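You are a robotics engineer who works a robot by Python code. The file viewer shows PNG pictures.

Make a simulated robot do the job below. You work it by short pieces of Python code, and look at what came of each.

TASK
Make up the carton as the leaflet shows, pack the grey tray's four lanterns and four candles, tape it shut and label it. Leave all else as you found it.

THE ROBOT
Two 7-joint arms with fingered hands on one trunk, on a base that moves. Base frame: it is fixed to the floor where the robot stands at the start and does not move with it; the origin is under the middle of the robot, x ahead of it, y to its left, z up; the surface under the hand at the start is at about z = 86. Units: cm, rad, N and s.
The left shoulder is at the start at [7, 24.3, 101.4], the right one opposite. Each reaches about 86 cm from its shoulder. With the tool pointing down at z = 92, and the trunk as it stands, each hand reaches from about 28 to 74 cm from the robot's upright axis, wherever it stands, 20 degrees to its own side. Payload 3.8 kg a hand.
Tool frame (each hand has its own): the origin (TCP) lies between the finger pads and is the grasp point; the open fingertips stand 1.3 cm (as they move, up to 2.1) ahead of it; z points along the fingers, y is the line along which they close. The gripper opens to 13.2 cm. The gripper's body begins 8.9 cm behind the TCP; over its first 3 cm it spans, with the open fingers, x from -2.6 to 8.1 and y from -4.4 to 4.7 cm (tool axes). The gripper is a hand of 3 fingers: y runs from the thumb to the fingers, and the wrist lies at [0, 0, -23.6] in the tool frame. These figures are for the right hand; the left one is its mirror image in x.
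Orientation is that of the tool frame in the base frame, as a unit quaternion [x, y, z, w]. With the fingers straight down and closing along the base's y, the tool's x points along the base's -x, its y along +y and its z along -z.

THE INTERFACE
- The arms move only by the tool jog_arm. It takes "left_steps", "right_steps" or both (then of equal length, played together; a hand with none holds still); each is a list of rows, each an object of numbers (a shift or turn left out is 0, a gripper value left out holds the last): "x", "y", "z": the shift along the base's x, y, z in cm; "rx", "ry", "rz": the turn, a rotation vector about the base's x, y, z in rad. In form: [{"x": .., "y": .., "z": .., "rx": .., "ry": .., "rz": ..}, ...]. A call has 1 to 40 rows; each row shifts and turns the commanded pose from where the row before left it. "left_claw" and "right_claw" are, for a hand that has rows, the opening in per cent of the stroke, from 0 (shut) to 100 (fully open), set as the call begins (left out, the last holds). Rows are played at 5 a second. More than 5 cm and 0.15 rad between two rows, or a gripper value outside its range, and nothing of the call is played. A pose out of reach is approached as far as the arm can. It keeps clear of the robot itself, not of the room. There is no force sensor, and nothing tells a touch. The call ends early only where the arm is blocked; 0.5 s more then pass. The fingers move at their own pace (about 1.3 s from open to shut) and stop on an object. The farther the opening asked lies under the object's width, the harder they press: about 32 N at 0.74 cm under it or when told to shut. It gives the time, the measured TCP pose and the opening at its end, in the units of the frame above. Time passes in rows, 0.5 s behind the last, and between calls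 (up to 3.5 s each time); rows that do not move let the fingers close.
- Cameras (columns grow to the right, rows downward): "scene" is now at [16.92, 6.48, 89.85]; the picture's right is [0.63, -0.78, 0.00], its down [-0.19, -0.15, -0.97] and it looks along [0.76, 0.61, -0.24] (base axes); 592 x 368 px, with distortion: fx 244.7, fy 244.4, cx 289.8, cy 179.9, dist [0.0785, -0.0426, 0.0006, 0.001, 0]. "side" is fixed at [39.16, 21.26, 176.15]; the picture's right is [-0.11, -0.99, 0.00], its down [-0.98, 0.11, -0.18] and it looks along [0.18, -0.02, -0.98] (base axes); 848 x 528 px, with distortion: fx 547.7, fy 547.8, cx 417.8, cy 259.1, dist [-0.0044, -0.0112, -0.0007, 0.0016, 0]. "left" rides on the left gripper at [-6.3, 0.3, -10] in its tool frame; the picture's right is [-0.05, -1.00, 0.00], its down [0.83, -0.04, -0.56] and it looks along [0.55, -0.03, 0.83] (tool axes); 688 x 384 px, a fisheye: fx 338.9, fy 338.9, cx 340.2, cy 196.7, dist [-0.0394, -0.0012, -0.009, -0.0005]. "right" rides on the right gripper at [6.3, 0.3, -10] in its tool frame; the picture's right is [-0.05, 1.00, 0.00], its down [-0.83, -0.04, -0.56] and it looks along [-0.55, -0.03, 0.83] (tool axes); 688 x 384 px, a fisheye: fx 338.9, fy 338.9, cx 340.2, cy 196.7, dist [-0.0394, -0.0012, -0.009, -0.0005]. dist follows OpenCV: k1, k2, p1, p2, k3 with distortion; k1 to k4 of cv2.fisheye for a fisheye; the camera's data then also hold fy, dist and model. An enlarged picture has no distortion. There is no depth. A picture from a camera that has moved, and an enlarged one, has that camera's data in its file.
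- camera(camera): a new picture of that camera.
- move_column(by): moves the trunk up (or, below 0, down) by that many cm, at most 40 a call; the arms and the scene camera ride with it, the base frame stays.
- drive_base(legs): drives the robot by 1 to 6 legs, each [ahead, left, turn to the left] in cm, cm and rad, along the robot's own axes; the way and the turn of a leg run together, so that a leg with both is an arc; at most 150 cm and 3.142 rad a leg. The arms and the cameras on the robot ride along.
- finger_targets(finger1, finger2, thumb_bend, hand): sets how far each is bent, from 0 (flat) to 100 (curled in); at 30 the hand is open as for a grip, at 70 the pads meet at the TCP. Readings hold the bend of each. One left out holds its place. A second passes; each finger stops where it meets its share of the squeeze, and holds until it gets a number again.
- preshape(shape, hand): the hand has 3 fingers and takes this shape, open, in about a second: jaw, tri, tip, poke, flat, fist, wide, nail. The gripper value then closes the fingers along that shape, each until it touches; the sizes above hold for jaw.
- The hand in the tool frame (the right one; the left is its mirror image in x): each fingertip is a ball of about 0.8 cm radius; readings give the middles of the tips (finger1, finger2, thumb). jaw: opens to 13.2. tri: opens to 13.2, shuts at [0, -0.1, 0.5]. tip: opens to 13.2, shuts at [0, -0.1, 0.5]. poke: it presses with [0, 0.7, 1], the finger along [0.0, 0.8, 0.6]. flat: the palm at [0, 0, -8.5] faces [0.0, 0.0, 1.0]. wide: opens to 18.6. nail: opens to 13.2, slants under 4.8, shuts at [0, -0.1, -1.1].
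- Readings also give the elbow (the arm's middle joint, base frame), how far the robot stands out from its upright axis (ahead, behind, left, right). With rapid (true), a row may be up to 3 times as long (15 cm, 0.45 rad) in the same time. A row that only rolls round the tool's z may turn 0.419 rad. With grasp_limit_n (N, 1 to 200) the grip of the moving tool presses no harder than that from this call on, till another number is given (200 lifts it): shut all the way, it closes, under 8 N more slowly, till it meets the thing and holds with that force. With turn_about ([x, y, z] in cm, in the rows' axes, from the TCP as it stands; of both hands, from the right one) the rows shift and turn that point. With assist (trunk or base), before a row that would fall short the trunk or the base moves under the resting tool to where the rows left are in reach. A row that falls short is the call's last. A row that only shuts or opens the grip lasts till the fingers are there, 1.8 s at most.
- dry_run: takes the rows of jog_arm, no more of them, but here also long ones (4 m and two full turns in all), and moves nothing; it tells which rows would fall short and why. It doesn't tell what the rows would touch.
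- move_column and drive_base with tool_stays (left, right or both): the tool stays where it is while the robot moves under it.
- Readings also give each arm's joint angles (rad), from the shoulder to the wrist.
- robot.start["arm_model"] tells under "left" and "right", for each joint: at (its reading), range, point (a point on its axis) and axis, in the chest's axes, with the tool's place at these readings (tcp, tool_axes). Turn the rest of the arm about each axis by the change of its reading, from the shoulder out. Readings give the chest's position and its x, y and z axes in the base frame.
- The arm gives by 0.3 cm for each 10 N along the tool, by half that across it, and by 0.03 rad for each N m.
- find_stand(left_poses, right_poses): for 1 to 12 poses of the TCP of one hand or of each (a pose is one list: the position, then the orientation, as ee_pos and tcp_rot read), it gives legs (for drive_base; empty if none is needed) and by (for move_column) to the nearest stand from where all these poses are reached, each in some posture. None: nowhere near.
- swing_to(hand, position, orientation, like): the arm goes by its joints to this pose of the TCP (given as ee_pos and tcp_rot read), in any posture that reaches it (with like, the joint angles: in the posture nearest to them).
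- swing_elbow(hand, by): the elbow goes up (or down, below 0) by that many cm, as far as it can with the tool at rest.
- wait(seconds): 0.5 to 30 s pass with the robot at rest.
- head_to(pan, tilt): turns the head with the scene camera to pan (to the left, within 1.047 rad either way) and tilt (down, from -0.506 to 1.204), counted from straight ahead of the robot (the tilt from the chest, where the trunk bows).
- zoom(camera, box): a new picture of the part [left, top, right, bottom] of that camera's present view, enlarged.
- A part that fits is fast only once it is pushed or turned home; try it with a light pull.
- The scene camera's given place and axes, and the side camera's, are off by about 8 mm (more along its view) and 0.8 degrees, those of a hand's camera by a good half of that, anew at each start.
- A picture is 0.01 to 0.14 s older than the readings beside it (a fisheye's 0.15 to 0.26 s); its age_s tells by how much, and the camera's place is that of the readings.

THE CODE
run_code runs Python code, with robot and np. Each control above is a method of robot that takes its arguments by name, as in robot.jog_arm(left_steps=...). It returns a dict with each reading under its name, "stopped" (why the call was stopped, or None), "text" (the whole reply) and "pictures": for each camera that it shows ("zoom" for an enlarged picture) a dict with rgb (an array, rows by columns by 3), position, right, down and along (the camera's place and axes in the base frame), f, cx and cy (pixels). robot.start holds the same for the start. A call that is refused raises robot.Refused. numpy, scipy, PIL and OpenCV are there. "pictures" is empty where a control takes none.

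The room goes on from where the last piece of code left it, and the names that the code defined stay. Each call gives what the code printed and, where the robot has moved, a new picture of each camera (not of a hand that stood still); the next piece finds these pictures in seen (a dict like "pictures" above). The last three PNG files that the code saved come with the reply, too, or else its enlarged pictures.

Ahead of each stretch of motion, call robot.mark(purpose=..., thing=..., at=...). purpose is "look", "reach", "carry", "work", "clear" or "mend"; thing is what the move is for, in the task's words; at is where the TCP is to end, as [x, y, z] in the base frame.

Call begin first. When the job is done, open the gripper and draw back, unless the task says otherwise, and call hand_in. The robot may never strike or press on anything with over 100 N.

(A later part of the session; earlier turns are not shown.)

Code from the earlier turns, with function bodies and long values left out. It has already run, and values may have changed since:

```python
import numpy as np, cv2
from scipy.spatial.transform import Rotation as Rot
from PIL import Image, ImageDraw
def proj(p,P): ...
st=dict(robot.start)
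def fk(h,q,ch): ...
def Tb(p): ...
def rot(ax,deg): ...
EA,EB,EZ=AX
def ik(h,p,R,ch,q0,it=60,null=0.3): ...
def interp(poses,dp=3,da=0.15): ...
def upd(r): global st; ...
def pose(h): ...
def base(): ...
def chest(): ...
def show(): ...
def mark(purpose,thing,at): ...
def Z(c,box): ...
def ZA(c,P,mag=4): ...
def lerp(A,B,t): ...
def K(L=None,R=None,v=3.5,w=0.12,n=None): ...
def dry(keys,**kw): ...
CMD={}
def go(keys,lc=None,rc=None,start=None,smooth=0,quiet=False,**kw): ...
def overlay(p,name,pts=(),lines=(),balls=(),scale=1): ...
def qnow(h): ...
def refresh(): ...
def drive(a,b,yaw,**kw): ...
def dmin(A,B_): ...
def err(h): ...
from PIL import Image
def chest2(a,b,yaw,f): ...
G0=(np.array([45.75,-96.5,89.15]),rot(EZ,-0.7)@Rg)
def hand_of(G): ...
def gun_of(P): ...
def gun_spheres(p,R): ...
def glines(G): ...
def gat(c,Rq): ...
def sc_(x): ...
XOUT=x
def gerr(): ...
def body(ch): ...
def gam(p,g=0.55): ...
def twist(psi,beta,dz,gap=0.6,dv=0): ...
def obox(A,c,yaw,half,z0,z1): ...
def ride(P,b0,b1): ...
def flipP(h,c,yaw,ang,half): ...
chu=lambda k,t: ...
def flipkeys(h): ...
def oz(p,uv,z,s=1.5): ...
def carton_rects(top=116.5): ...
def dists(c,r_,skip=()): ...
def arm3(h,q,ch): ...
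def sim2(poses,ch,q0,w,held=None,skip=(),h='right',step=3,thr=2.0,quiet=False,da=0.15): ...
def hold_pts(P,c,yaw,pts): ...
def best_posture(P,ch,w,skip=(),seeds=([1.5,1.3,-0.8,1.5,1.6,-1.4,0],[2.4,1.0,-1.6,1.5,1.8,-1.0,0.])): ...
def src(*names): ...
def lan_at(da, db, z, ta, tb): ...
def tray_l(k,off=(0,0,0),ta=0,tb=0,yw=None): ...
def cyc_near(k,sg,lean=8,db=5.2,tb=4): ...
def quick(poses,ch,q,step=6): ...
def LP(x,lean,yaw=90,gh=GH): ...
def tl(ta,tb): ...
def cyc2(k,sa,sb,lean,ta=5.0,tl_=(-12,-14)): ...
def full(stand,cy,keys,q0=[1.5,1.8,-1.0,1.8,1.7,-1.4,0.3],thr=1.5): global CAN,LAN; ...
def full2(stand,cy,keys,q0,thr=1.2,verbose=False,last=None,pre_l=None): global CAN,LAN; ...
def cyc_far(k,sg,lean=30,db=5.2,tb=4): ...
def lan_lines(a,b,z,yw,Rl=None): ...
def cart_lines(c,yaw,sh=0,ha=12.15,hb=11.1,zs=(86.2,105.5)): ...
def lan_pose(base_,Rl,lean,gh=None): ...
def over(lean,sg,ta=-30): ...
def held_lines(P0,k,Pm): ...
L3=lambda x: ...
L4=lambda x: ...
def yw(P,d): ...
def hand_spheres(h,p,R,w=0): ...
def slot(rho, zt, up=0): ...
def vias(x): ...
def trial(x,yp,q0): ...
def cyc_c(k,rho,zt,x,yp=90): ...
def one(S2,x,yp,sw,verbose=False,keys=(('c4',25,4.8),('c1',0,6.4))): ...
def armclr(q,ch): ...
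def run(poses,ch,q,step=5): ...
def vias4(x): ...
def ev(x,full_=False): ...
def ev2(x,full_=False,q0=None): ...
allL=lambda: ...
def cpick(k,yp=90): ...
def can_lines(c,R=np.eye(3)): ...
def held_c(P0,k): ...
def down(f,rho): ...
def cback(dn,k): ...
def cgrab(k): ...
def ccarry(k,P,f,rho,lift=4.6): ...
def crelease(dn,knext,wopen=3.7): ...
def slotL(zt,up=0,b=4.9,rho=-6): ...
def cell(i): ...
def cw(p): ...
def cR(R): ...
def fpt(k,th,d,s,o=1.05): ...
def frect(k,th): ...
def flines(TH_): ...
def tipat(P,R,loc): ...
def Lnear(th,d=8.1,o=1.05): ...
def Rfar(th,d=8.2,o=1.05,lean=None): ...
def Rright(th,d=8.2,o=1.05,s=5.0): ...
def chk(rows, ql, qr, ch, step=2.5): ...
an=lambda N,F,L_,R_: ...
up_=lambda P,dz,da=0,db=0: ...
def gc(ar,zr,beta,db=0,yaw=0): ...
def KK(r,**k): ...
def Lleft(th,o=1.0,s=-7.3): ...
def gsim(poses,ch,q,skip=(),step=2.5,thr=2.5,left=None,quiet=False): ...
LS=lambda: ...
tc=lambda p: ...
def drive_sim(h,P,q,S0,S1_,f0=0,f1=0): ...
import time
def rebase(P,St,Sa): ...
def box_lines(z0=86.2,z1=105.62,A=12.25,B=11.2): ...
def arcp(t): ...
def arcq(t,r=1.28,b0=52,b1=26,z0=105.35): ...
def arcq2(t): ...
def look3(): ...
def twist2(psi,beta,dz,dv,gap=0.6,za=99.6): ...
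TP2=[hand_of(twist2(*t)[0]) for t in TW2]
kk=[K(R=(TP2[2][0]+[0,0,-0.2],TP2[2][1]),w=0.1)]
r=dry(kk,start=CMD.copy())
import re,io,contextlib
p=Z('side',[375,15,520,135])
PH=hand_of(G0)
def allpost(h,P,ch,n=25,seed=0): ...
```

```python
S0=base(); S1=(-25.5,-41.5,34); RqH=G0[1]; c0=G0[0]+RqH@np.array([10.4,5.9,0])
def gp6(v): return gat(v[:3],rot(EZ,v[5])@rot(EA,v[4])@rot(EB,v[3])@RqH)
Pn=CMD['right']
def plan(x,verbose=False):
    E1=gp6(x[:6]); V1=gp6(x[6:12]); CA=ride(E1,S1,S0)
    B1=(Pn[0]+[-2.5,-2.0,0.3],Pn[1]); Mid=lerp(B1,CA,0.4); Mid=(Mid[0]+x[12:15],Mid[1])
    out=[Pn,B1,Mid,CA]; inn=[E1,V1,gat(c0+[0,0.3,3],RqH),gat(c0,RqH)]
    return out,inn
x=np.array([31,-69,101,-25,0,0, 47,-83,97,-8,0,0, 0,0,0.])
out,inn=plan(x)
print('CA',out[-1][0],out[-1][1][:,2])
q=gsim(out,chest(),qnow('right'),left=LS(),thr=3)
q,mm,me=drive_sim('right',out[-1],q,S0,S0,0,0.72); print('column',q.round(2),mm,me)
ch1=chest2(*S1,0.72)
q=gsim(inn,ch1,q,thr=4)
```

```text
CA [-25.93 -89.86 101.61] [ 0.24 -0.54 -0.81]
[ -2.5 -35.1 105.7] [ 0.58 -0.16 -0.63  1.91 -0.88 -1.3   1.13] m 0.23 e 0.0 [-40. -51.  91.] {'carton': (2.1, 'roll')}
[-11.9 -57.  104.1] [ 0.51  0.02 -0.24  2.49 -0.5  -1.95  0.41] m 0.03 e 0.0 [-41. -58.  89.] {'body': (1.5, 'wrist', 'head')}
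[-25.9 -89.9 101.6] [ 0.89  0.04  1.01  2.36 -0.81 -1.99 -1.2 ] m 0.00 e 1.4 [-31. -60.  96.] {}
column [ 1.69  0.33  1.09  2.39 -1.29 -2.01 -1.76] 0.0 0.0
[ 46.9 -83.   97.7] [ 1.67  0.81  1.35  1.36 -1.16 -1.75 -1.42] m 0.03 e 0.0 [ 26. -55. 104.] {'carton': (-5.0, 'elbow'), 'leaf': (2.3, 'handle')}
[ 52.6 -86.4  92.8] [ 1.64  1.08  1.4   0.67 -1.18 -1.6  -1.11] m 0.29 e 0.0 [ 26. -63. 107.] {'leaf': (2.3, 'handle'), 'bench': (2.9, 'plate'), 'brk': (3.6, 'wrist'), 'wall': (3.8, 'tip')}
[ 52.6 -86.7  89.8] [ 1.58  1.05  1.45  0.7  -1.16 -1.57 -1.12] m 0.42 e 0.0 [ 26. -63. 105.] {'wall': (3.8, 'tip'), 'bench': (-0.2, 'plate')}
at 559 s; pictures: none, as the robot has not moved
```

```python
def clear(p,R,q,ch,skip=(),gun=True,w=9.7,h='right'):
    H=hand_spheres(h,p,R,w)+(gun_spheres(p,R) if gun else []); A=arm3(h,q,ch); S=H+A
    c=np.array([s[0] for s in S]); r_=np.array([s[1] for s in S]); best=(9,)
    for k,d in dists(c,r_,('gun',)+tuple(skip)).items():
        i=d.argmin()
        if d[i]<best[0]: best=(float(d[i]),k,S[i][2])
    b=dmin(H+A[:10],body(ch)[:3])
    if b[0]+2<best[0]: best=(b[0]+2,'body',b[1],b[2])
    return best
def run(poses,ch,q,skip=(),dp=4,da=0.2,**kw):
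    mm=9; me=0; best=(9,)
    for p,R in interp(poses,dp=dp,da=da)[1:]:
        q,e,m=ik(kw.get('h','right'),p,R,ch,q,it=3,null=0); mm=min(mm,m); me=max(me,e); b=clear(p,R,q,ch,skip,**kw)
        if b[0]<best[0]: best=b
    return q,mm,me,best
plen=lambda P:sum(np.linalg.norm(b[0]-a[0])+15*Rot.from_matrix(b[1]@a[1].T).magnitude() for a,b in zip(P[:-1],P[1:]))
B1=(Pn[0]+[-2.5,-2.0,0.3],Pn[1]); ch0=chest(); qB=run([Pn,B1],ch0,qnow('right'))[0]
def evalx(x,drop,verbose=False):
    S1=(-25.5,x[18],x[19]); E1=gp6(x[:6]); V1=gp6(x[6:12]); V2=gp6(x[12:18]); CA=ride(E1,S1,S0); CA0=(CA[0]+[0,0,drop],CA[1])
    Mid=lerp(B1,CA0,0.4); Mid=(Mid[0]+x[20:23],Mid[1])
    out=[B1,Mid,CA0]; inn=[E1,V1,V2,gat(c0+[0,0.3,2.5],RqH)]
    q,m1,e1,b1=run(out,ch0,qB)
    m2=9
    for t in (0.33,0.66,1):
        q,e,m=ik('right',CA0[0]-[0,0,drop*t],CA0[1],chest2(*S0,0.72*t),q,it=4,null=0); m2=min(m2,m); e1=max(e1,e)
    b2=(9,)
    for t in (0,0.5,0.75,0.9,1):
        St=np.array(S0)+(np.array(S1)-S0)*t; b=clear(*ride(CA,S0,St),q,chest2(*St,0.72))
        if b[0]<b2[0]: b2=b
    q,m3,e3,b3=run(inn,chest2(*S1,0.72),q,skip=('bench','wall'),dp=3.5)
    L=plen(out)+plen(inn); cl=min(b1[0]+1,b2[0]-1.5,b3[0])
    s=min(cl,3.6)+6*min(m1,m2,m3,0.22)-2*max(e1,e3)-0.02*L-5*max(0,x[19]-36.5)-5*max(0,-47-x[18])-5*max(0,x[18]+40)-max(0,94.5-x[14])
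    if verbose: print(round(s,2),'m',np.round([m1,m2,m3],2),'e',round(e1,1),round(e3,1),b1,b2,b3,'L',round(L),q.round(2)); return out,inn,S1
    return s
res={}
for drop in (0,11):
    x=np.array([36,-66,112,-35,10,0, 48,-80,108,-22,-8,-3, 51.8,-85,100,-4,-7,3, -41.5,34, 0,0,0.]); best=evalx(x,drop); t0=time.time(); rg=np.random.default_rng(drop)
    sg=np.r_[np.tile([2,2,2,7,7,7],3),1.5,2,2,2,2]
    while time.time()-t0<55:
        y=x+rg.normal(size=len(x))*sg*rg.choice([0.4,1,2])*(rg.random(len(x))<0.3); s=evalx(y,drop)
        if s>best: best=s; x=y
    res[drop]=x; print(drop,x.round(1)); evalx(x,drop,True)
```

```text
0 [ 34.  -65.  118.  -28.2  13.9  -3.   44.5 -80.3 106.8 -19.7   2.6  -6.6  52.7 -86.2 105.7 -11.7 -15.5  -1.3 -46.8  33.4   0.6   1.9 -10.8]
0.3 m [0.   0.   0.04] e 0.0 0.0 (2.0, 'body', 'fore', 'head') (4.560274571499134, 'carton', 'upper') (3.014960186672802, 'carton', 'elbow') L 133 [ 1.73  0.89  1.47  0.87 -1.33 -1.59 -1.14]
11 [ 38.7 -63.2 111.9 -23.5  27.5   0.7  47.2 -72.2 111.2  -9.3   4.4  12.5  50.6 -82.9 101.1  15.   -8.2  11.8 -41.2  35.5  -1.2  -2.8   0.5]
0.02 m [0.   0.   0.04] e 0.0 0.0 (1.8, 'body', 'fore', 'head') (4.236321814858018, 'carton', 'upper') (2.812602053410254, 'leaf', 'handle') L 133 [ 1.7   1.1   1.57  0.69 -1.38 -1.52 -1.15]
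at 559 s; pictures: none, as the robot has not moved
```

```python
S1=(-25.5,-40.6,36); ch1=chest2(*S1,0.72); X=XOUT.reshape(-1,6)
for e in ([45.7,-45.2,116.5,-8.1,54.2,0.5],[40,-45,117,0,75,10],[38,-48,117,0,80,25],[40,-50,116,-10,60,20]):
  for drop in (0,11):
    E1=gp6(np.array(e)); CA=ride(E1,S1,S0); CA0=(CA[0]+[0,0,drop],CA[1]); print('=====',e,drop,CA0[0],CA0[1][:,2])
    Mid=lerp(B1,CA0,0.4)
    q,m1,e1,b1=run([B1,Mid,CA0],ch0,qB); print(q.round(2),round(m1,2),round(e1,1),b1)
    for t in (0.33,0.66,1): q,e_,m=ik('right',CA0[0]-[0,0,drop*t],CA0[1],chest2(*S0,0.72*t),q,it=4,null=0)
    print(q.round(2),round(m,2))
    q=gsim([E1,gp6(X[2]),gp6(X[1]),gp6(X[0]),gat(c0+[0,0.3,2.5],RqH)],ch1,q,thr=3.3,skip=('bench',))
```

```text
===== [45.7, -45.2, 116.5, -8.1, 54.2, 0.5] 0 [ -2.39 -82.32 116.87] [ 0.55  0.3  -0.78]
[ 1.03  0.93  0.4   1.36  1.02 -2.01  0.43] 0.0 0.0 (2.9, 'body', 'fore', 'head')
[ 1.51  1.37  0.13  1.28  1.42 -2.    0.6 ] 0.0
[ 45.2 -58.4 114.4] [ 1.3   1.75 -0.1   1.53  1.35 -1.98  0.44] m 0.00 e 0.0 [ 19. -74. 115.] {}
[ 48.8 -81.7 112.9] [ 1.01  2.15 -0.51  1.28  1.36 -1.59 -0.02] m 0.04 e 0.0 [ 12. -78. 122.] {'shelf': (1.6, 'fore')}
[ 51.8 -84.9 104.2] [ 1.09  1.8  -0.34  0.89  1.05 -1.75 -0.46] m 0.26 e 0.0 [ 19. -76. 114.] {'shelf': (2.3, 'fore'), 'leaf': (3.2, 'handle')}
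[ 52.6 -86.4  92.3] [ 0.99  1.65 -0.34  0.63  1.18 -1.6  -0.5 ] m 0.30 e 0.0 [ 21. -74. 110.] {'shelf': (3.1, 'wrist')}
===== [45.7, -45.2, 116.5, -8.1, 54.2, 0.5] 11 [ -2.39 -82.32 127.87] [ 0.55  0.3  -0.78]
[ 1.36  1.11  0.11  1.1   1.16 -2.01  0.47] 0.0 0.0 (2.5, 'body', 'fore', 'head')
[ 1.51  1.37  0.13  1.28  1.41 -2.01  0.6 ] 0.0
[ 45.2 -58.4 114.4] [ 1.3   1.75 -0.1   1.53  1.35 -1.98  0.44] m 0.00 e 0.0 [ 19. -74. 115.] {}
[ 48.8 -81.7 112.9] [ 1.01  2.15 -0.51  1.28  1.36 -1.59 -0.02] m 0.04 e 0.0 [ 12. -78. 122.] {'shelf': (1.6, 'fore')}
[ 51.8 -84.9 104.2] [ 1.09  1.8  -0.34  0.89  1.05 -1.75 -0.46] m 0.26 e 0.0 [ 19. -76. 114.] {'shelf': (2.3, 'fore'), 'leaf': (3.2, 'handle')}
[ 52.6 -86.4  92.3] [ 0.99  1.65 -0.34  0.63  1.18 -1.6  -0.5 ] m 0.30 e 0.0 [ 21. -74. 110.] {'shelf': (3.1, 'wrist')}
===== [40, -45, 117, 0, 75, 10] 0 [ -6.67 -78.86 117.15] [ 0.5   0.68 -0.53]
[ 0.88  0.88  0.61  1.36  1.43 -2.01  0.37] 0.0 0.0 (2.9, 'body', 'fore', 'head')
[ 1.26  1.26  0.53  1.32  1.73 -2.01  0.59] 0.0
[ 45.2 -58.4 114.4] [ 1.29  1.72 -0.06  1.53  1.32 -2.01  0.43] m 0.00 e 0.0 [ 20. -74. 114.] {}
[ 48.8 -81.7 112.9] [ 0.55  1.75  0.55  1.25  0.74 -1.96 -0.24] m 0.00 e 0.0 [ 17. -78. 113.] {}
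[ 51.8 -84.9 104.2] [ 1.01  1.74 -0.14  0.88  0.93 -1.8  -0.5 ] m 0.09 e 0.0 [ 19. -75. 113.] {'leaf': (3.2, 'handle'), 'shelf': (2.6, 'wrist')}
[ 52.6 -86.4  92.3] [ 0.95  1.6  -0.12  0.63  0.99 -1.65 -0.53] m 0.24 e 0.0 [ 21. -74. 108.] {'shelf': (3.1, 'wrist')}
===== [40, -45, 117, 0, 75, 10] 11 [ -6.67 -78.86 128.15] [ 0.5   0.68 -0.53]
[ 1.15  1.08  0.41  1.17  1.54 -2.01  0.47] 0.0 0.0 (2.8, 'body', 'fore', 'head')
[ 1.26  1.26  0.53  1.32  1.73 -2.    0.59] 0.0
[ 45.2 -58.4 114.4] [ 1.29  1.72 -0.06  1.53  1.32 -2.01  0.43] m 0.00 e 0.0 [ 20. -74. 114.] {}
[ 48.8 -81.7 112.9] [ 0.55  1.75  0.55  1.25  0.74 -1.96 -0.24] m 0.00 e 0.0 [ 17. -78. 113.] {}
[ 51.8 -84.9 104.2] [ 1.01  1.74 -0.14  0.88  0.93 -1.8  -0.5 ] m 0.09 e 0.0 [ 19. -75. 113.] {'leaf': (3.2, 'handle'), 'shelf': (2.6, 'wrist')}
[ 52.6 -86.4  92.3] [ 0.95  1.6  -0.12  0.63  0.99 -1.65 -0.53] m 0.24 e 0.0 [ 21. -74. 108.] {'shelf': (3.1, 'wrist')}
===== [38, -48, 117, 0, 80, 25] 0 [ -9.93 -80.07 117.1 ] [ 0.32  0.83 -0.46]
[ 0.84  1.06  0.44  1.12  1.81 -2.01  0.15] 0.0 0.0 (3.0, 'body', 'fore', 'head')
[ 1.19  1.41  0.38  1.1   2.11 -2.01  0.34] 0.0
[ 45.2 -58.4 114.4] [ 1.32  1.77 -0.14  1.53  1.37 -1.96  0.45] m 0.00 e 0.0 [ 19. -75. 115.] {}
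[ 48.8 -81.7 112.9] [ 1.04  2.14 -0.52  1.28  1.34 -1.61 -0.02] m 0.06 e 0.0 [ 12. -78. 122.] {'shelf': (1.7, 'fore')}
[ 51.8 -84.9 104.2] [ 1.12  1.81 -0.38  0.89  1.07 -1.74 -0.46] m 0.27 e 0.0 [ 19. -76. 114.] {'shelf': (2.4, 'fore'), 'leaf': (3.2, 'handle')}
[ 52.6 -86.4  92.3] [ 1.01  1.66 -0.39  0.63  1.21 -1.59 -0.49] m 0.31 e 0.0 [ 21. -74. 110.] {'shelf': (3.1, 'wrist')}
===== [38, -48, 117, 0, 80, 25] 11 [ -9.93 -80.07 128.1 ] [ 0.32  0.83 -0.46]
[ 1.16  1.25  0.14  0.91  1.97 -2.01  0.21] 0.0 0.0 (2.6, 'body', 'fore', 'head')
[ 1.17  1.43  0.35  1.1   2.15 -1.98  0.32] 0.03
[ 45.2 -58.4 114.4] [ 1.33  1.78 -0.16  1.53  1.38 -1.95  0.45] m 0.03 e 0.0 [ 19. -75. 115.] {}
[ 48.8 -81.7 112.9] [ 1.06  2.14 -0.53  1.28  1.32 -1.61 -0.02] m 0.07 e 0.0 [ 12. -78. 122.] {'shelf': (1.8, 'fore')}
[ 51.8 -84.9 104.2] [ 1.13  1.81 -0.41  0.89  1.09 -1.73 -0.46] m 0.27 e 0.0 [ 19. -76. 114.] {'shelf': (2.5, 'fore'), 'leaf': (3.2, 'handle')}
[ 52.6 -86.4  92.3] [ 1.02  1.67 -0.42  0.63  1.23 -1.58 -0.49] m 0.31 e 0.0 [ 21. -74. 110.] {'shelf': (3.1, 'wrist')}
===== [40, -50, 116, -10, 60, 20] 0 [ -9.72 -82.75 116.31] [ 0.47  0.52 -0.71]
[ 0.8   1.08  0.48  1.39  1.48 -2.01  0.27] 0.0 0.0 (2.8, 'body', 'fore', 'head')
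[ 1.17  1.5   0.39  1.29  1.82 -2.01  0.4 ] 0.0
[ 45.2 -58.4 114.4] [ 1.3   1.74 -0.09  1.53  1.34 -1.99  0.44] m 0.00 e 0.0 [ 20. -74. 115.] {}
[ 48.8 -81.7 112.9] [ 1.01  2.15 -0.51  1.28  1.35 -1.59 -0.02] m 0.03 e 0.0 [ 12. -78. 122.] {'shelf': (1.6, 'fore')}
[ 51.8 -84.9 104.2] [ 1.09  1.8  -0.34  0.89  1.06 -1.75 -0.46] m 0.26 e 0.0 [ 19. -76. 114.] {'shelf': (2.4, 'fore'), 'leaf': (3.2, 'handle')}
[ 52.6 -86.4  92.3] [ 0.99  1.65 -0.35  0.63  1.18 -1.6  -0.5 ] m 0.30 e 0.0 [ 21. -74. 110.] {'shelf': (3.1, 'wrist')}
===== [40, -50, 116, -10, 60, 20] 11 [ -9.72 -82.75 127.31] [ 0.47  0.52 -0.71]
[ 1.14  1.3   0.17  1.16  1.64 -2.01  0.31] 0.0 0.0 (2.4, 'body', 'fore', 'head')
[ 1.17  1.5   0.39  1.29  1.82 -2.    0.4 ] 0.0
[ 45.2 -58.4 114.4] [ 1.3   1.74 -0.09  1.53  1.34 -1.99  0.44] m 0.00 e 0.0 [ 20. -74. 115.] {}
[ 48.8 -81.7 112.9] [ 1.01  2.15 -0.51  1.28  1.35 -1.59 -0.02] m 0.03 e 0.0 [ 12. -78. 122.] {'shelf': (1.6, 'fore')}
[ 51.8 -84.9 104.2] [ 1.09  1.8  -0.34  0.89  1.05 -1.75 -0.46] m 0.26 e 0.0 [ 19. -76. 114.] {'shelf': (2.4, 'fore'), 'leaf': (3.2, 'handle')}
[ 52.6 -86.4  92.3] [ 0.99  1.65 -0.34  0.63  1.18 -1.6  -0.5 ] m 0.30 e 0.0 [ 21. -74. 110.] {'shelf': (3.1, 'wrist')}
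at 559 s; pictures: none, as the robot has not moved
```

```python
def evalb(x,verbose=False):
    S1=(-25.5,x[12],x[13]); ch1=chest2(*S1,0.72); E1=gp6(x[:6]); V1=gp6(x[6:12]); CA=ride(E1,S1,S0); CA0=(CA[0]+[0,0,11*DROP],CA[1])
    Mid=lerp(B1,CA0,0.45); Mid=(Mid[0]+x[14:17],Rot.from_rotvec(np.radians(x[17:20])).as_matrix()@Mid[1])
    out=[B1,Mid,CA0]; inn=[E1,V1,gat(c0+[0,0.3,2.5],RqH)]
    q,m1,e1,b1=run(out,ch0,qB,dp=5); qa=q; m2=9
    for t in (0.5,1):
        q,e,m=ik('right',CA0[0]-[0,0,11*DROP*t],CA0[1],chest2(*S0,0.72*t),q,it=5,null=0); m2=min(m2,m); e1=max(e1,e)
    b2=(9,); qb=q
    for t in (0,0.3,0.5,0.65,0.8,0.9,1):
        St=np.array(S0)+(np.array(S1)-S0)*t; b=clear(*ride(CA,S0,St),q,chest2(*St,0.72))
        if b[0]<b2[0]: b2=b
    q,m3,e3,b3=run(inn,ch1,q,skip=('bench','wall'),dp=3)
    L=plen(out)+plen(inn); cl=min(b1[0]+1.5,b2[0]-1.5,b3[0])
    s=min(cl,3.2)+3*min(m1,0.2)+3*min(m2,0.2)+6*min(m3,0.2)-2*max(e1,e3)-0.012*L-5*max(0,x[13]-36.5)-5*max(0,-48-x[12])-5*max(0,x[12]+40)-max(0,95-x[8])
    if verbose: print(round(s,2),'m',np.round([m1,m2,m3],2),'e',round(e1,1),round(e3,1),b1,b2,b3,'L',round(L),'\n',qa.round(2),qb.round(2),q.round(2),CA0[0]); return out,inn,S1
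    return s
res={}
for DROP in (1,0):
  for j,x in enumerate([np.array([40,-76,101,-30,10,0, 49,-84,97,-12,3,0, -44,28, 0,0,0,0,0,0.]),np.array([42,-66,106,-35,30,0, 49,-81,99,-15,10,0, -41,35, 0,0,0,0,0,0.])]):
    best=evalb(x); t0=time.time(); rg=np.random.default_rng(j); sg=np.r_[np.tile([2,2,2,7,7,7],2),1.5,2,3,3,3,8,8,8]
    while time.time()-t0<28:
        y=x+rg.normal(size=len(x))*sg*rg.choice([0.4,1,2])*(rg.random(len(x))<0.3); s=evalb(y)
        if s>best: best=s; x=y
    res[DROP,j]=x; print(DROP,x.round(1)); evalb(x,True)
```

```text
1 [ 43.9 -76.7 101.1 -36.   14.2  19.3  46.1 -82.5  97.  -23.5  10.8  14.2 -44.6  23.5   3.2  -2.1  -0.   17.9  -9.3   6.5]
4.33 m [0.23 0.32 0.25] e 0.0 0.0 (3.0288702842935136, 'carton', 'roll') (4.928704520901812, 'block', 'plate') (3.4177111579222297, 'brk', 'wrist') L 104 
 [ 0.55  1.2   0.34  1.67  0.97 -1.64 -0.1 ] [ 0.54  1.3   0.67  1.8   1.08 -1.68 -0.07] [ 1.56  1.25 -0.43  0.55  0.72 -1.71 -0.48] [ -6.71 -93.41 112.66]
1 [ 38.4 -66.1 108.6 -40.2  27.3   2.1  40.2 -81.5  98.8 -23.6  14.6  -5.3 -45.3  35.3   3.2  -5.4   3.6  35.3  -8.9  13.2]
1.45 m [0. 0. 0.] e 0.0 0.0 (2.8, 'body', 'fore', 'head') (6.093304863816446, 'block', 'roller') (3.022204957936408, 'leaf', 'handle') L 129 
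 [ 0.46  1.3   0.57  2.07  0.99 -2.01  0.67] [ 0.35  1.4   1.02  2.14  1.15 -2.01  0.71] [ 0.95  1.62 -0.24  0.82  1.12 -1.68 -0.34] [-17.56 -89.8  120.02]
0 [ 42.1 -79.  100.4 -37.4  13.8   7.4  46.7 -84.6  96.3 -17.4   6.3  10.2 -43.8  23.9   4.2  -3.8  -1.3   2.3  -3.4   6.6]
4.32 m [0.26 0.28 0.28] e 0.0 0.0 (3.2146468277669715, 'carton', 'roll') (5.24632487692028, 'rimR', 'roller') (3.283853790689057, 'brk', 'wrist') L 104 
 [ 0.24  1.01  0.41  1.84  0.69 -1.51  0.08] [ 0.4   1.27  0.77  1.91  0.95 -1.72  0.12] [ 1.56  1.27 -0.46  0.52  0.74 -1.69 -0.5 ] [-10.21 -95.66 100.9 ]
0 [ 39.1 -65.2 103.3 -39.   14.8  30.8  41.9 -80.3  96.1 -14.2  19.7   6.1 -40.7  30.5   4.5  -2.6  -4.3  12.4   9.   18. ]
3.49 m [0.24 0.3  0.17] e 0.0 0.0 (3.288881227679509, 'carton', 'roll') (4.398390053378021, 'block', 'plate') (2.74274137242361, 'leaf', 'handle') L 121 
 [ 0.07  1.02  0.6   2.04  0.98 -1.51 -0.08] [ 0.21  1.27  1.04  2.05  1.27 -1.71 -0.  ] [ 1.33  1.48 -0.42  0.55  0.92 -1.65 -0.54] [-14.32 -89.99 103.84]
at 559 s; pictures: none, as the robot has not moved
```

```python
show()
DROP=1; xg=res[1,0]; out,inn,S1=evalb(xg,True); S1=tuple(float(v) for v in S1); print(S1)
def arc_states(Sa,Sb,n=10):
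    t=np.radians(Sb[2]-Sa[2]); d=(rot(EZ,-Sa[2])@np.array([Sb[0]-Sa[0],Sb[1]-Sa[1],0]))[:2]
    Vm=lambda t: np.array([[np.sin(t),-(1-np.cos(t))],[1-np.cos(t),np.sin(t)]])/t if abs(t)>1e-6 else np.eye(2)
    u=np.linalg.solve(Vm(t),d); o=[]
    for s in np.linspace(0,1,n+1):
        w=rot(EZ,Sa[2])@np.r_[Vm(t*s)@u*s,0]; o.append((Sa[0]+w[0],Sa[1]+w[1],Sa[2]+np.degrees(t*s)))
    return o
q=gsim([Pn]+out,chest(),qnow('right'),left=LS(),thr=4)
CA=(out[-1][0]-[0,0,11],out[-1][1]); q=ik('right',*CA,chest2(*S0,0.72),q,it=20,null=0)[0]
LU=(CMD['left'][0]+[-5,1,10],CMD['left'][1]); qL=ik('left',*LU,chest2(*S0,0.72),qnow('left'),it=30,null=0); print(qL)
for St in arc_states(S0,S1):
    P=ride(CA,S0,St); PLx=ride(LU,S0,St)
    print(np.round(St,1),P[0].round(1),clear(*P,q,chest2(*St,0.72)),PLx[0].round(),clear(*PLx,qL[0],chest2(*St,0.72),gun=False,w=4,h='left'))
kk=[K(L=(CMD['left'][0]+[0,0,2.5],CMD['left'][1]),R=out[0],v=1.6),K(L=LU,R=out[1],v=3.2,w=0.11),K(R=out[2],v=3.5,w=0.11)]
r=dry(kk,start=CMD.copy(),smooth=1)
```

```text
left [ 12.14 -23.43 107.22] z [ 0.45 -0.46 -0.76] y [0.72 0.7  0.01] w 0.01 q [ 1.48  0.88 -1.    1.22  1.59 -1.06  1.41] elb [-23.5    3.28 119.66]
right [ -0.3  -33.23 106.12] z [ 0.99 -0.1  -0.13] y [ 0.08 -0.41  0.91] w 9.54 q [ 0.64 -0.18 -0.61  1.81 -0.87 -1.26  1.16] elb [-38.98 -49.93  91.75]
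base [-55.41 -34.63  -1.83] trunk [-48.2, 0.0] t 559.3
4.33 m [0.23 0.32 0.25] e 0.0 0.0 (3.0288702842935136, 'carton', 'roll') (4.928704520901812, 'block', 'plate') (3.4177111579222297, 'brk', 'wrist') L 104 
 [ 0.55  1.2   0.34  1.67  0.97 -1.64 -0.1 ] [ 0.54  1.3   0.67  1.8   1.08 -1.68 -0.07] [ 1.56  1.25 -0.43  0.55  0.72 -1.71 -0.48] [ -6.71 -93.41 112.66]
(-25.5, -44.63530441467551, 23.45559123001935)
[ -2.5 -35.1 105.7] [ 0.58 -0.16 -0.63  1.91 -0.88 -1.3   1.13] m 0.23 e 0.0 [-40. -51.  91.] {'carton': (2.1, 'roll'), 'body': (3.2, 'wrist', 'head')}
[ -1.2 -63.5 108.8] [ 0.47  0.48  0.13  2.24  0.43 -1.29  0.64] m 0.22 e 0.0 [-41. -73.  93.] {'carton': (3.0, 'roll'), 'body': (3.0, 'wrist', 'head')}
[ -6.7 -93.4 112.7] [ 0.55  1.2   0.34  1.67  0.97 -1.64 -0.1 ] m 0.29 e 0.0 [-44. -89. 110.] {}
(array([ 2.06,  1.13, -0.81,  1.41,  1.69, -1.5 ,  1.64]), np.float64(2.6513070432055582e-14), np.float64(0.51146303654872))
[-55.4 -34.6  -1.8] [ -6.7 -93.4 101.7] (8.996321375514352, 'stands', 'roll') [  7. -22. 117.] (8.851601870879673, 'carton', 'tip')
[-52.7 -36.2   0.7] [ -1.4 -92.8 101.7] (6.630257827447003, 'stands', 'blade') [  9. -21. 117.] (8.936490804833385, 'carton', 'tip')
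[-49.8 -37.7   3.2] [  3.9 -91.9 101.7] (4.844358438144593, 'stands', 'roller') [ 11. -20. 117.] (9,)
[-46.9 -39.    5.8] [  9.1 -90.8 101.7] (5.217738589640473, 'stands', 'roller') [ 14. -19. 117.] (9,)
[-44.  -40.2   8.3] [ 14.3 -89.5 101.7] (4.92725040457108, 'rimR', 'roller') [ 15. -17. 117.] (9,)
[-41.  -41.3  10.8] [ 19.4 -88.  101.7] (5.7319209369975335, 'rimR', 'roller') [ 17. -16. 117.] (9,)
[-38.  -42.2  13.3] [ 24.4 -86.2 101.7] (6.080878240952669, 'bench', 'roller') [ 19. -14. 117.] (9,)
[-34.9 -43.   15.9] [ 29.4 -84.2 101.7] (5.380558283910227, 'block', 'plate') [ 21. -12. 117.] (9,)
[-31.8 -43.7  18.4] [ 34.2 -82.  101.7] (4.957211895277203, 'shelf', 'wrist') [ 23. -10. 117.] (9,)
[-28.7 -44.2  20.9] [ 39.  -79.6 101.7] (4.957211895277203, 'shelf', 'wrist') [ 24.  -9. 117.] (9,)
[-25.5 -44.6  23.5] [ 43.6 -77.  101.7] (4.972516634819851, 'shelf', 'wrist') [ 26.  -7. 117.] (9,)
21 rows: every row is in reach
left fingertips at the last pose, as now bent (base frame): [[37.7, 28.3, 117.8], [36.3, 29.7, 116.4], [36.9, 29.3, 117.3]]
right fingertips at the last pose, as now bent (base frame): [[46.7, -40.4, 116.1], [47.3, -42.6, 116.6], [38.8, -45.8, 109.3]]
at 559 s; pictures: scene, side
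```

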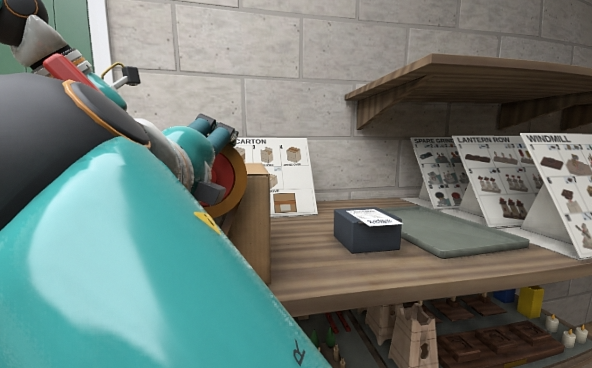

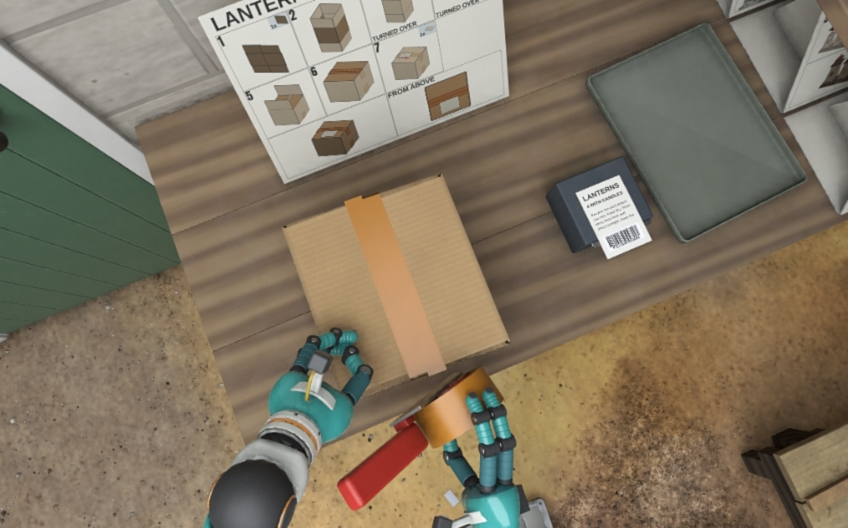

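```python
mark('carry','tape gun',out[2][0])
ok=go(kk,start=CMD.copy(),smooth=1); refresh(); show(); print(st['right_fingertips'])
p=ZA('scene',cw((-12.3,0,97)),2.6); gam(p,0.8).resize((1184,746)).save('a.png')
p=ZA('side',cw((0,0,105.6)),2.5); gam(p,0.9).save('b.png')
```

```text
left err [-0.07 -0.12  0.64] 0.7 deg
right err [-0.64 -0.18  0.26] 0.9 deg
settled left [ 0.03 -0.14  0.02]
settled right [0.13 0.04 0.18]
left [  7.19 -22.58 117.32] z [ 0.45 -0.46 -0.76] y [0.72 0.7  0.  ] w 0.01 q [ 1.58  1.02 -0.93  1.4   1.64 -1.23  1.55] elb [-25.57   5.82 124.61]
right [ -7.22 -93.55 113.1 ] z [ 0.64 -0.17 -0.75] y [0.77 0.16 0.62] w 9.48 q [ 0.55  1.21  0.37  1.66  0.99 -1.66 -0.11] elb [-44.53 -88.67 110.49]
base [-55.41 -34.63  -1.83] trunk [-48.2, 0.0] t 564.6
[[1.19, 5.58, 0.49], [-1.17, 5.57, 0.48], [0.06, -5.89, 0.43]]
at 565 s; pictures: scene, right, left, side, a.png, b.png
```

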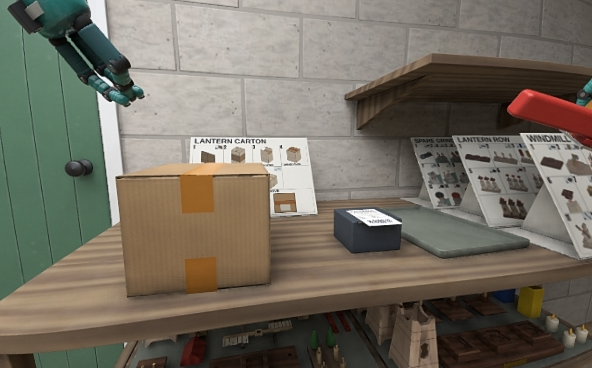

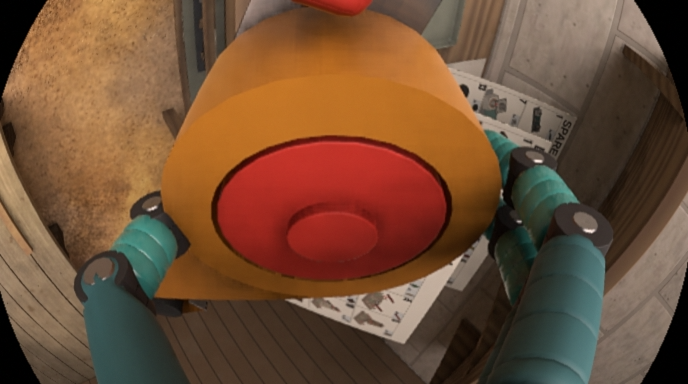

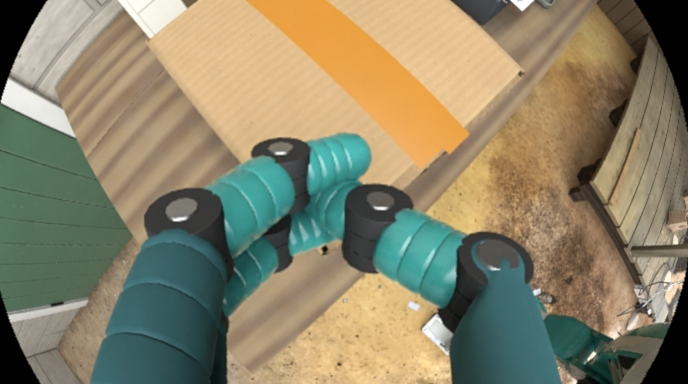

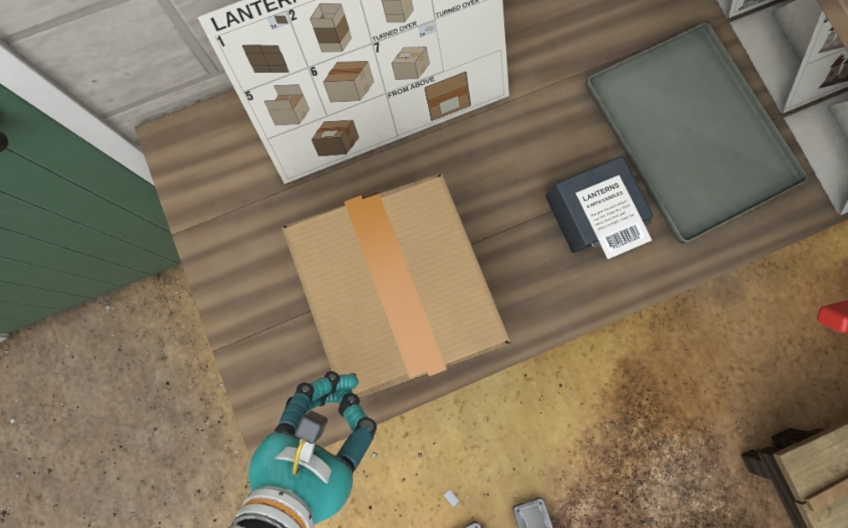

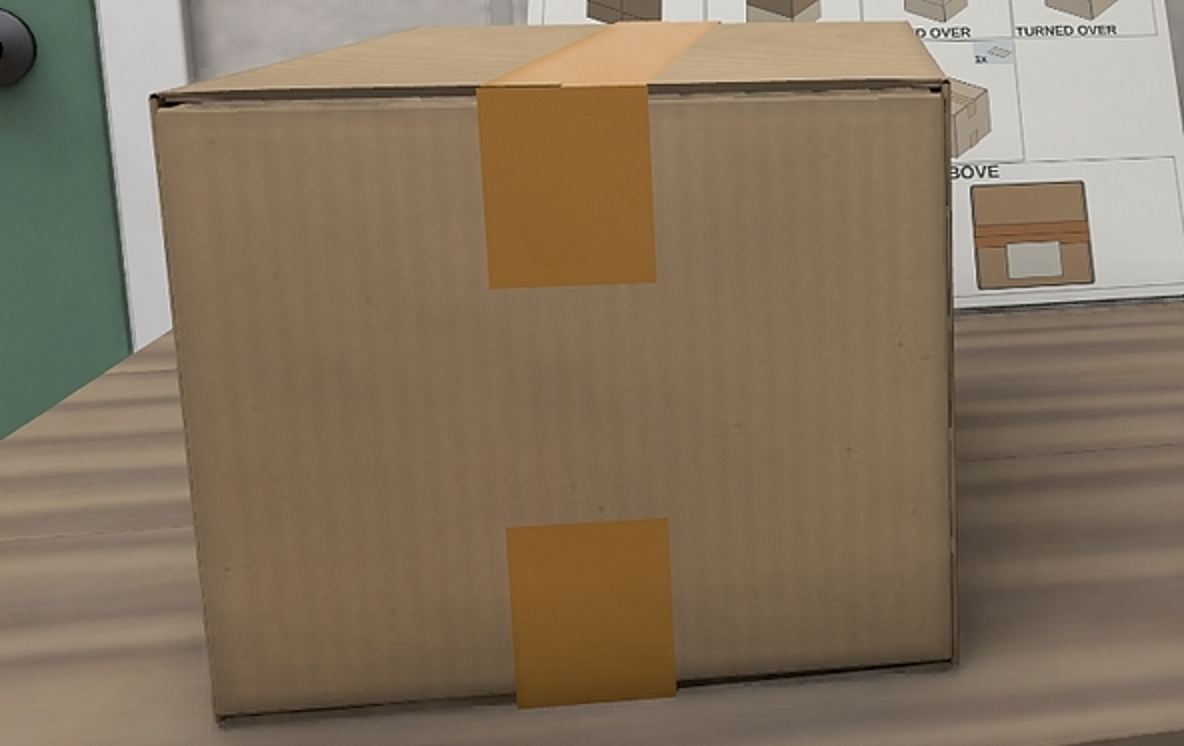

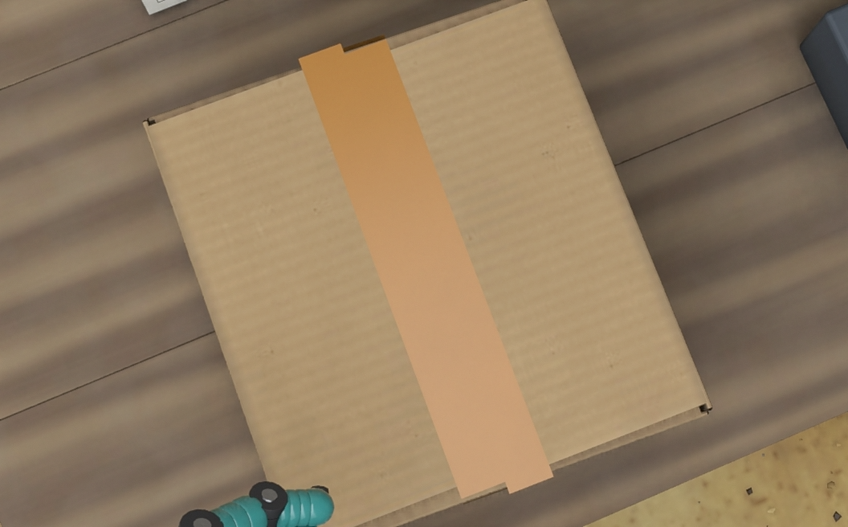

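```python
import cv2
from scipy.optimize import least_squares
def rays(p,uv):
    uv=np.array(uv,float); d=np.c_[(uv[:,0]-p['cx'])/p['f'],(uv[:,1]-p['cy'])/p['f'],np.ones(len(uv))]
    return d@np.array([p['right'],p['down'],p['along']])
def gunfit(show_=True):
    p=Z('right',[130,0,540,384]); im=np.asarray(p['rgb']).astype(float)
    m=((im[...,0]>1.9*im[...,1])&(im[...,0]>60)&(im[...,1]<1.45*im[...,2])).astype('uint8')
    n,lab,stt,_=cv2.connectedComponentsWithStats(m); i=1+np.argmax(stt[1:,4])
    c=max(cv2.findContours((lab==i).astype('uint8'),cv2.RETR_EXTERNAL,cv2.CHAIN_APPROX_NONE)[0],key=len)[:,0,:][::6]
    return p,c
pz,cont=gunfit(); print(len(cont),{k:pz[k] for k in('f','cx','cy')},pz['position'])
G=gun_of(pose('right'))
overlay(pz,'a.png',lines=glines(G),scale=1.5)
im=Image.open('a.png'); d=ImageDraw.Draw(im)
for u,v in cont*1.5: d.point((u,v),fill=(255,255,255))
im.save('a.png')
```

```text
129 {'f': 403.6, 'cx': 356.8, 'cy': 355.1} [-13.45 -85.66 119.49]
at 565 s; pictures: a.png
```

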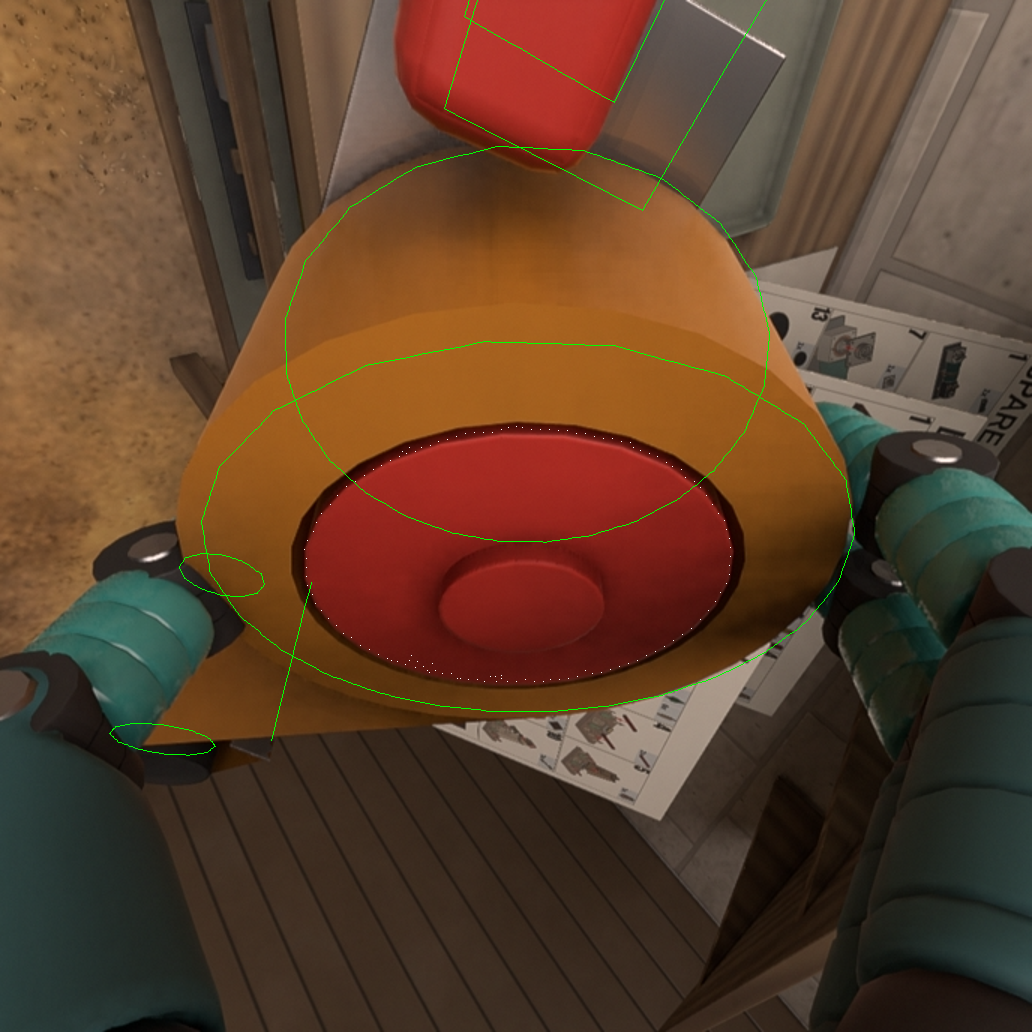

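```python
outer=np.array([(178,505),(197,440),(250,376),(335,330),(430,308),(520,303),(600,310),(690,335),(770,378),(825,430),(851,500),(845,565),(800,620),(520,712)])/1.5
inner=np.array([(292,560),(320,490),(400,442),(520,422),(640,442),(715,490),(745,550),(720,615),(640,668),(520,688),(400,672),(320,620)])/1.5
bot=np.array([(330,205),(700,205)])/1.5
tt=np.linspace(0,2*np.pi,720)
def gpose(x):
    Rq=Rot.from_rotvec(x[3:6]).as_matrix()@G[1]; c=G[0]+G[1]@[10.4,5.9,0]+x[:3]; return c-Rq@[10.4,5.9,0],Rq
def resid(x):
    o,Rq=gpose(x); r=[]
    for pts,rad,z,w in((outer,5.35,-2.5,1),(inner,x[6],-2.5,1),(bot,5.35,2.4,0.5)):
        Q=proj(pz,o+np.c_[10.4+rad*np.cos(tt),5.9+rad*np.sin(tt),z+0*tt]@Rq.T)
        r+=[w*np.min(np.linalg.norm(Q-u,axis=1)) for u in pts]
    r+=list(0.7*(proj(pz,o+Rq@[0.86,2.59,-2.6])-np.array([271,760])/1.5))+list(0.5*(proj(pz,o+Rq@[0,0,-2.65])-np.array([160,767])/1.5))
    return np.r_[r,x[:3]*2]
s=least_squares(resid,np.r_[np.zeros(6),3.8],diff_step=1e-3,x_scale=[1,1,1,.1,.1,.1,1]); Gf=gpose(s.x); Rh=pose('right')[1]
print(s.x[:3]@Rh,np.degrees(s.x[3:6]@Rh),s.x[6],np.abs(s.fun).mean())
overlay(pz,'a.png',lines=glines(Gf),scale=1.5)
```

```text
[ 0.12 -0.18 -0.22] [-0.54 -2.25 -1.88] 3.753067954413812 1.0261820453922939
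at 565 s; pictures: a.png
```

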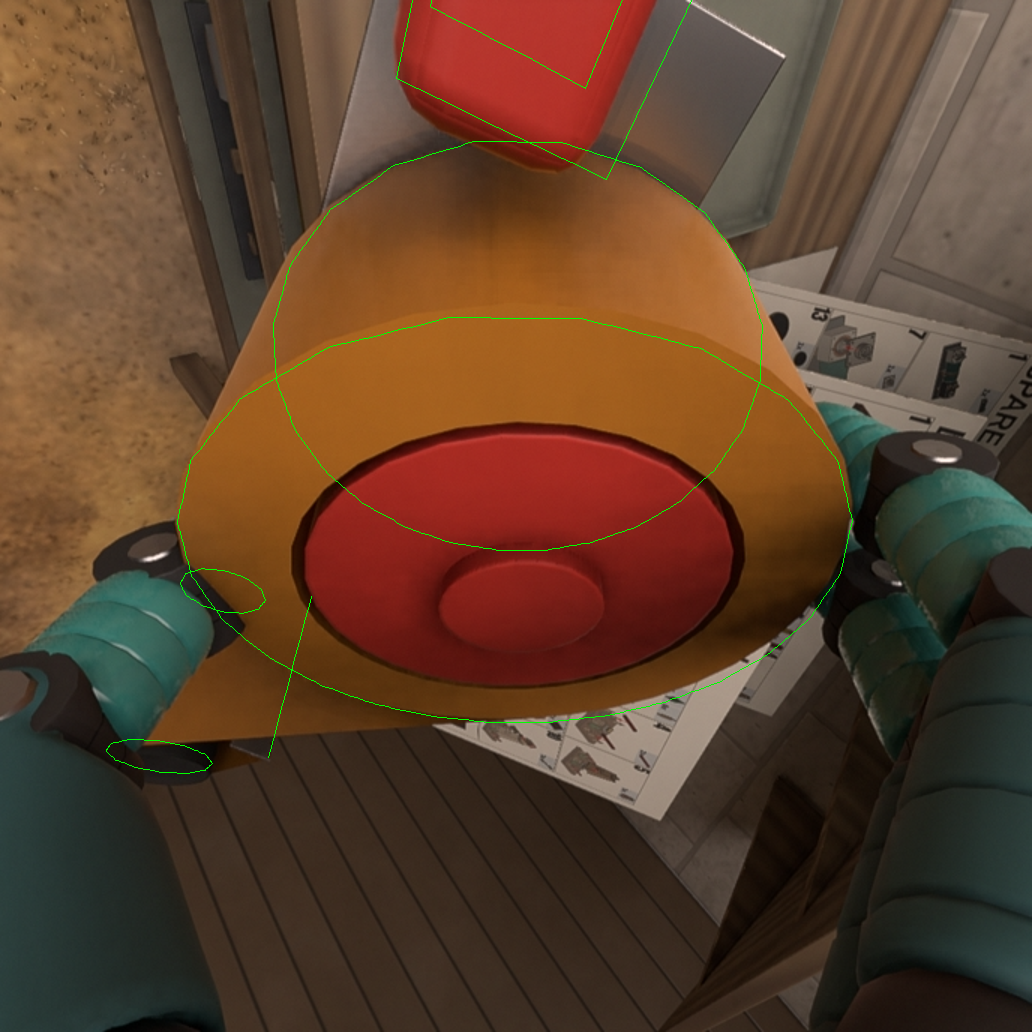

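```python
Ph=pose('right'); GT=Gf[1].T@(Ph[0]-Gf[0]); RGH=Gf[1].T@Ph[1]; print(GT)
mark('carry','tape gun',gp6(xg[:6])[0])
r=upd(robot.move_column(by=-11,tool_stays='left')); print(r['stopped']); refresh(); show(); print(chest()[0],chest2(*base(),0.72)[0])
S0=base(); CA=pose('right'); q=qnow('right'); LU=pose('left'); worst=9
for St in arc_states(S0,S1):
    P=ride(CA,S0,St); PLx=ride(LU,S0,St); c1=clear(*P,q,chest2(*St,0.72)); c2=clear(*PLx,qnow('left'),chest2(*St,0.72),gun=False,w=4,h='left'); worst=min(worst,c1[0],c2[0])
    print(np.round(St,1),P[0].round(1),c1,c2)
if worst>3.8 and not r['stopped']:
    r=drive(*S1); print(r['stopped']); refresh(); show()
```

```text
[10.27  6.16 -0.49]
None
left [  7.04 -22.48 117.26] z [ 0.45 -0.46 -0.76] y [0.72 0.7  0.01] w 0.01 q [ 2.1   1.16 -0.79  1.45  1.68 -1.51  1.67] elb [-20.15   5.32 116.86]
right [ -7.   -93.65 102.1 ] z [ 0.64 -0.17 -0.75] y [0.77 0.16 0.62] w 9.48 q [ 0.46  1.35  0.77  1.81  1.15 -1.66 -0.04] elb [-43.98 -90.72  99.7 ]
base [-55.41 -34.63  -1.83] trunk [-37.2, 11.0] t 567.0
[-51.28 -35.05 107.07] [-52.12 -34.67 106.95]
[-55.4 -34.6  -1.8] [ -7.  -93.6 102.1] (9,) (9,)
[-52.7 -36.2   0.7] [ -1.7 -93.  102.1] (6.562710170553047, 'stands', 'blade') (9,)
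[-49.8 -37.7   3.2] [  3.6 -92.2 102.1] (4.574715908883374, 'stands', 'roller') (9,)
[-46.9 -39.    5.8] [  8.8 -91.1 102.1] (4.797070151338997, 'stands', 'roller') (9,)
[-44.  -40.2   8.3] [ 14.  -89.8 102.1] (5.35997288514538, 'rimR', 'roller') (9,)
[-41.  -41.3  10.8] [ 19.1 -88.3 102.1] (6.013357168264276, 'rimR', 'roller') (9,)
[-38.  -42.2  13.3] [ 24.2 -86.5 102.1] (6.820147037279324, 'bench', 'roller') (9,)
[-34.9 -43.   15.9] [ 29.2 -84.5 102.1] (5.384115683337441, 'shelf', 'wrist') (9,)
[-31.8 -43.7  18.4] [ 34.  -82.3 102.1] (4.3783001611375365, 'shelf', 'wrist') (9,)
[-28.7 -44.2  20.9] [ 38.8 -79.9 102.1] (4.3783001611375365, 'shelf', 'wrist') (9,)
[-25.5 -44.6  23.5] [ 43.5 -77.3 102.1] (4.3783001611375365, 'shelf', 'wrist') (9,)
base [-25.67 -44.99  23.49]
None
left [ 26.15  -6.95 117.06] z [ 0.61 -0.22 -0.76] y [0.35 0.94 0.01] w 0.01 q [ 2.1   1.16 -0.79  1.45  1.68 -1.51  1.67] elb [-10.41   6.75 116.83]
right [ 43.31 -77.5  102.06] z [ 0.65  0.12 -0.75] y [0.63 0.47 0.62] w 9.52 q [ 0.46  1.35  0.77  1.81  1.15 -1.66 -0.04] elb [  8.38 -90.51  99.67]
base [-25.67 -44.99  23.49] trunk [-37.2, 11.0] t 569.5
at 570 s; pictures: scene, right, left, side
```

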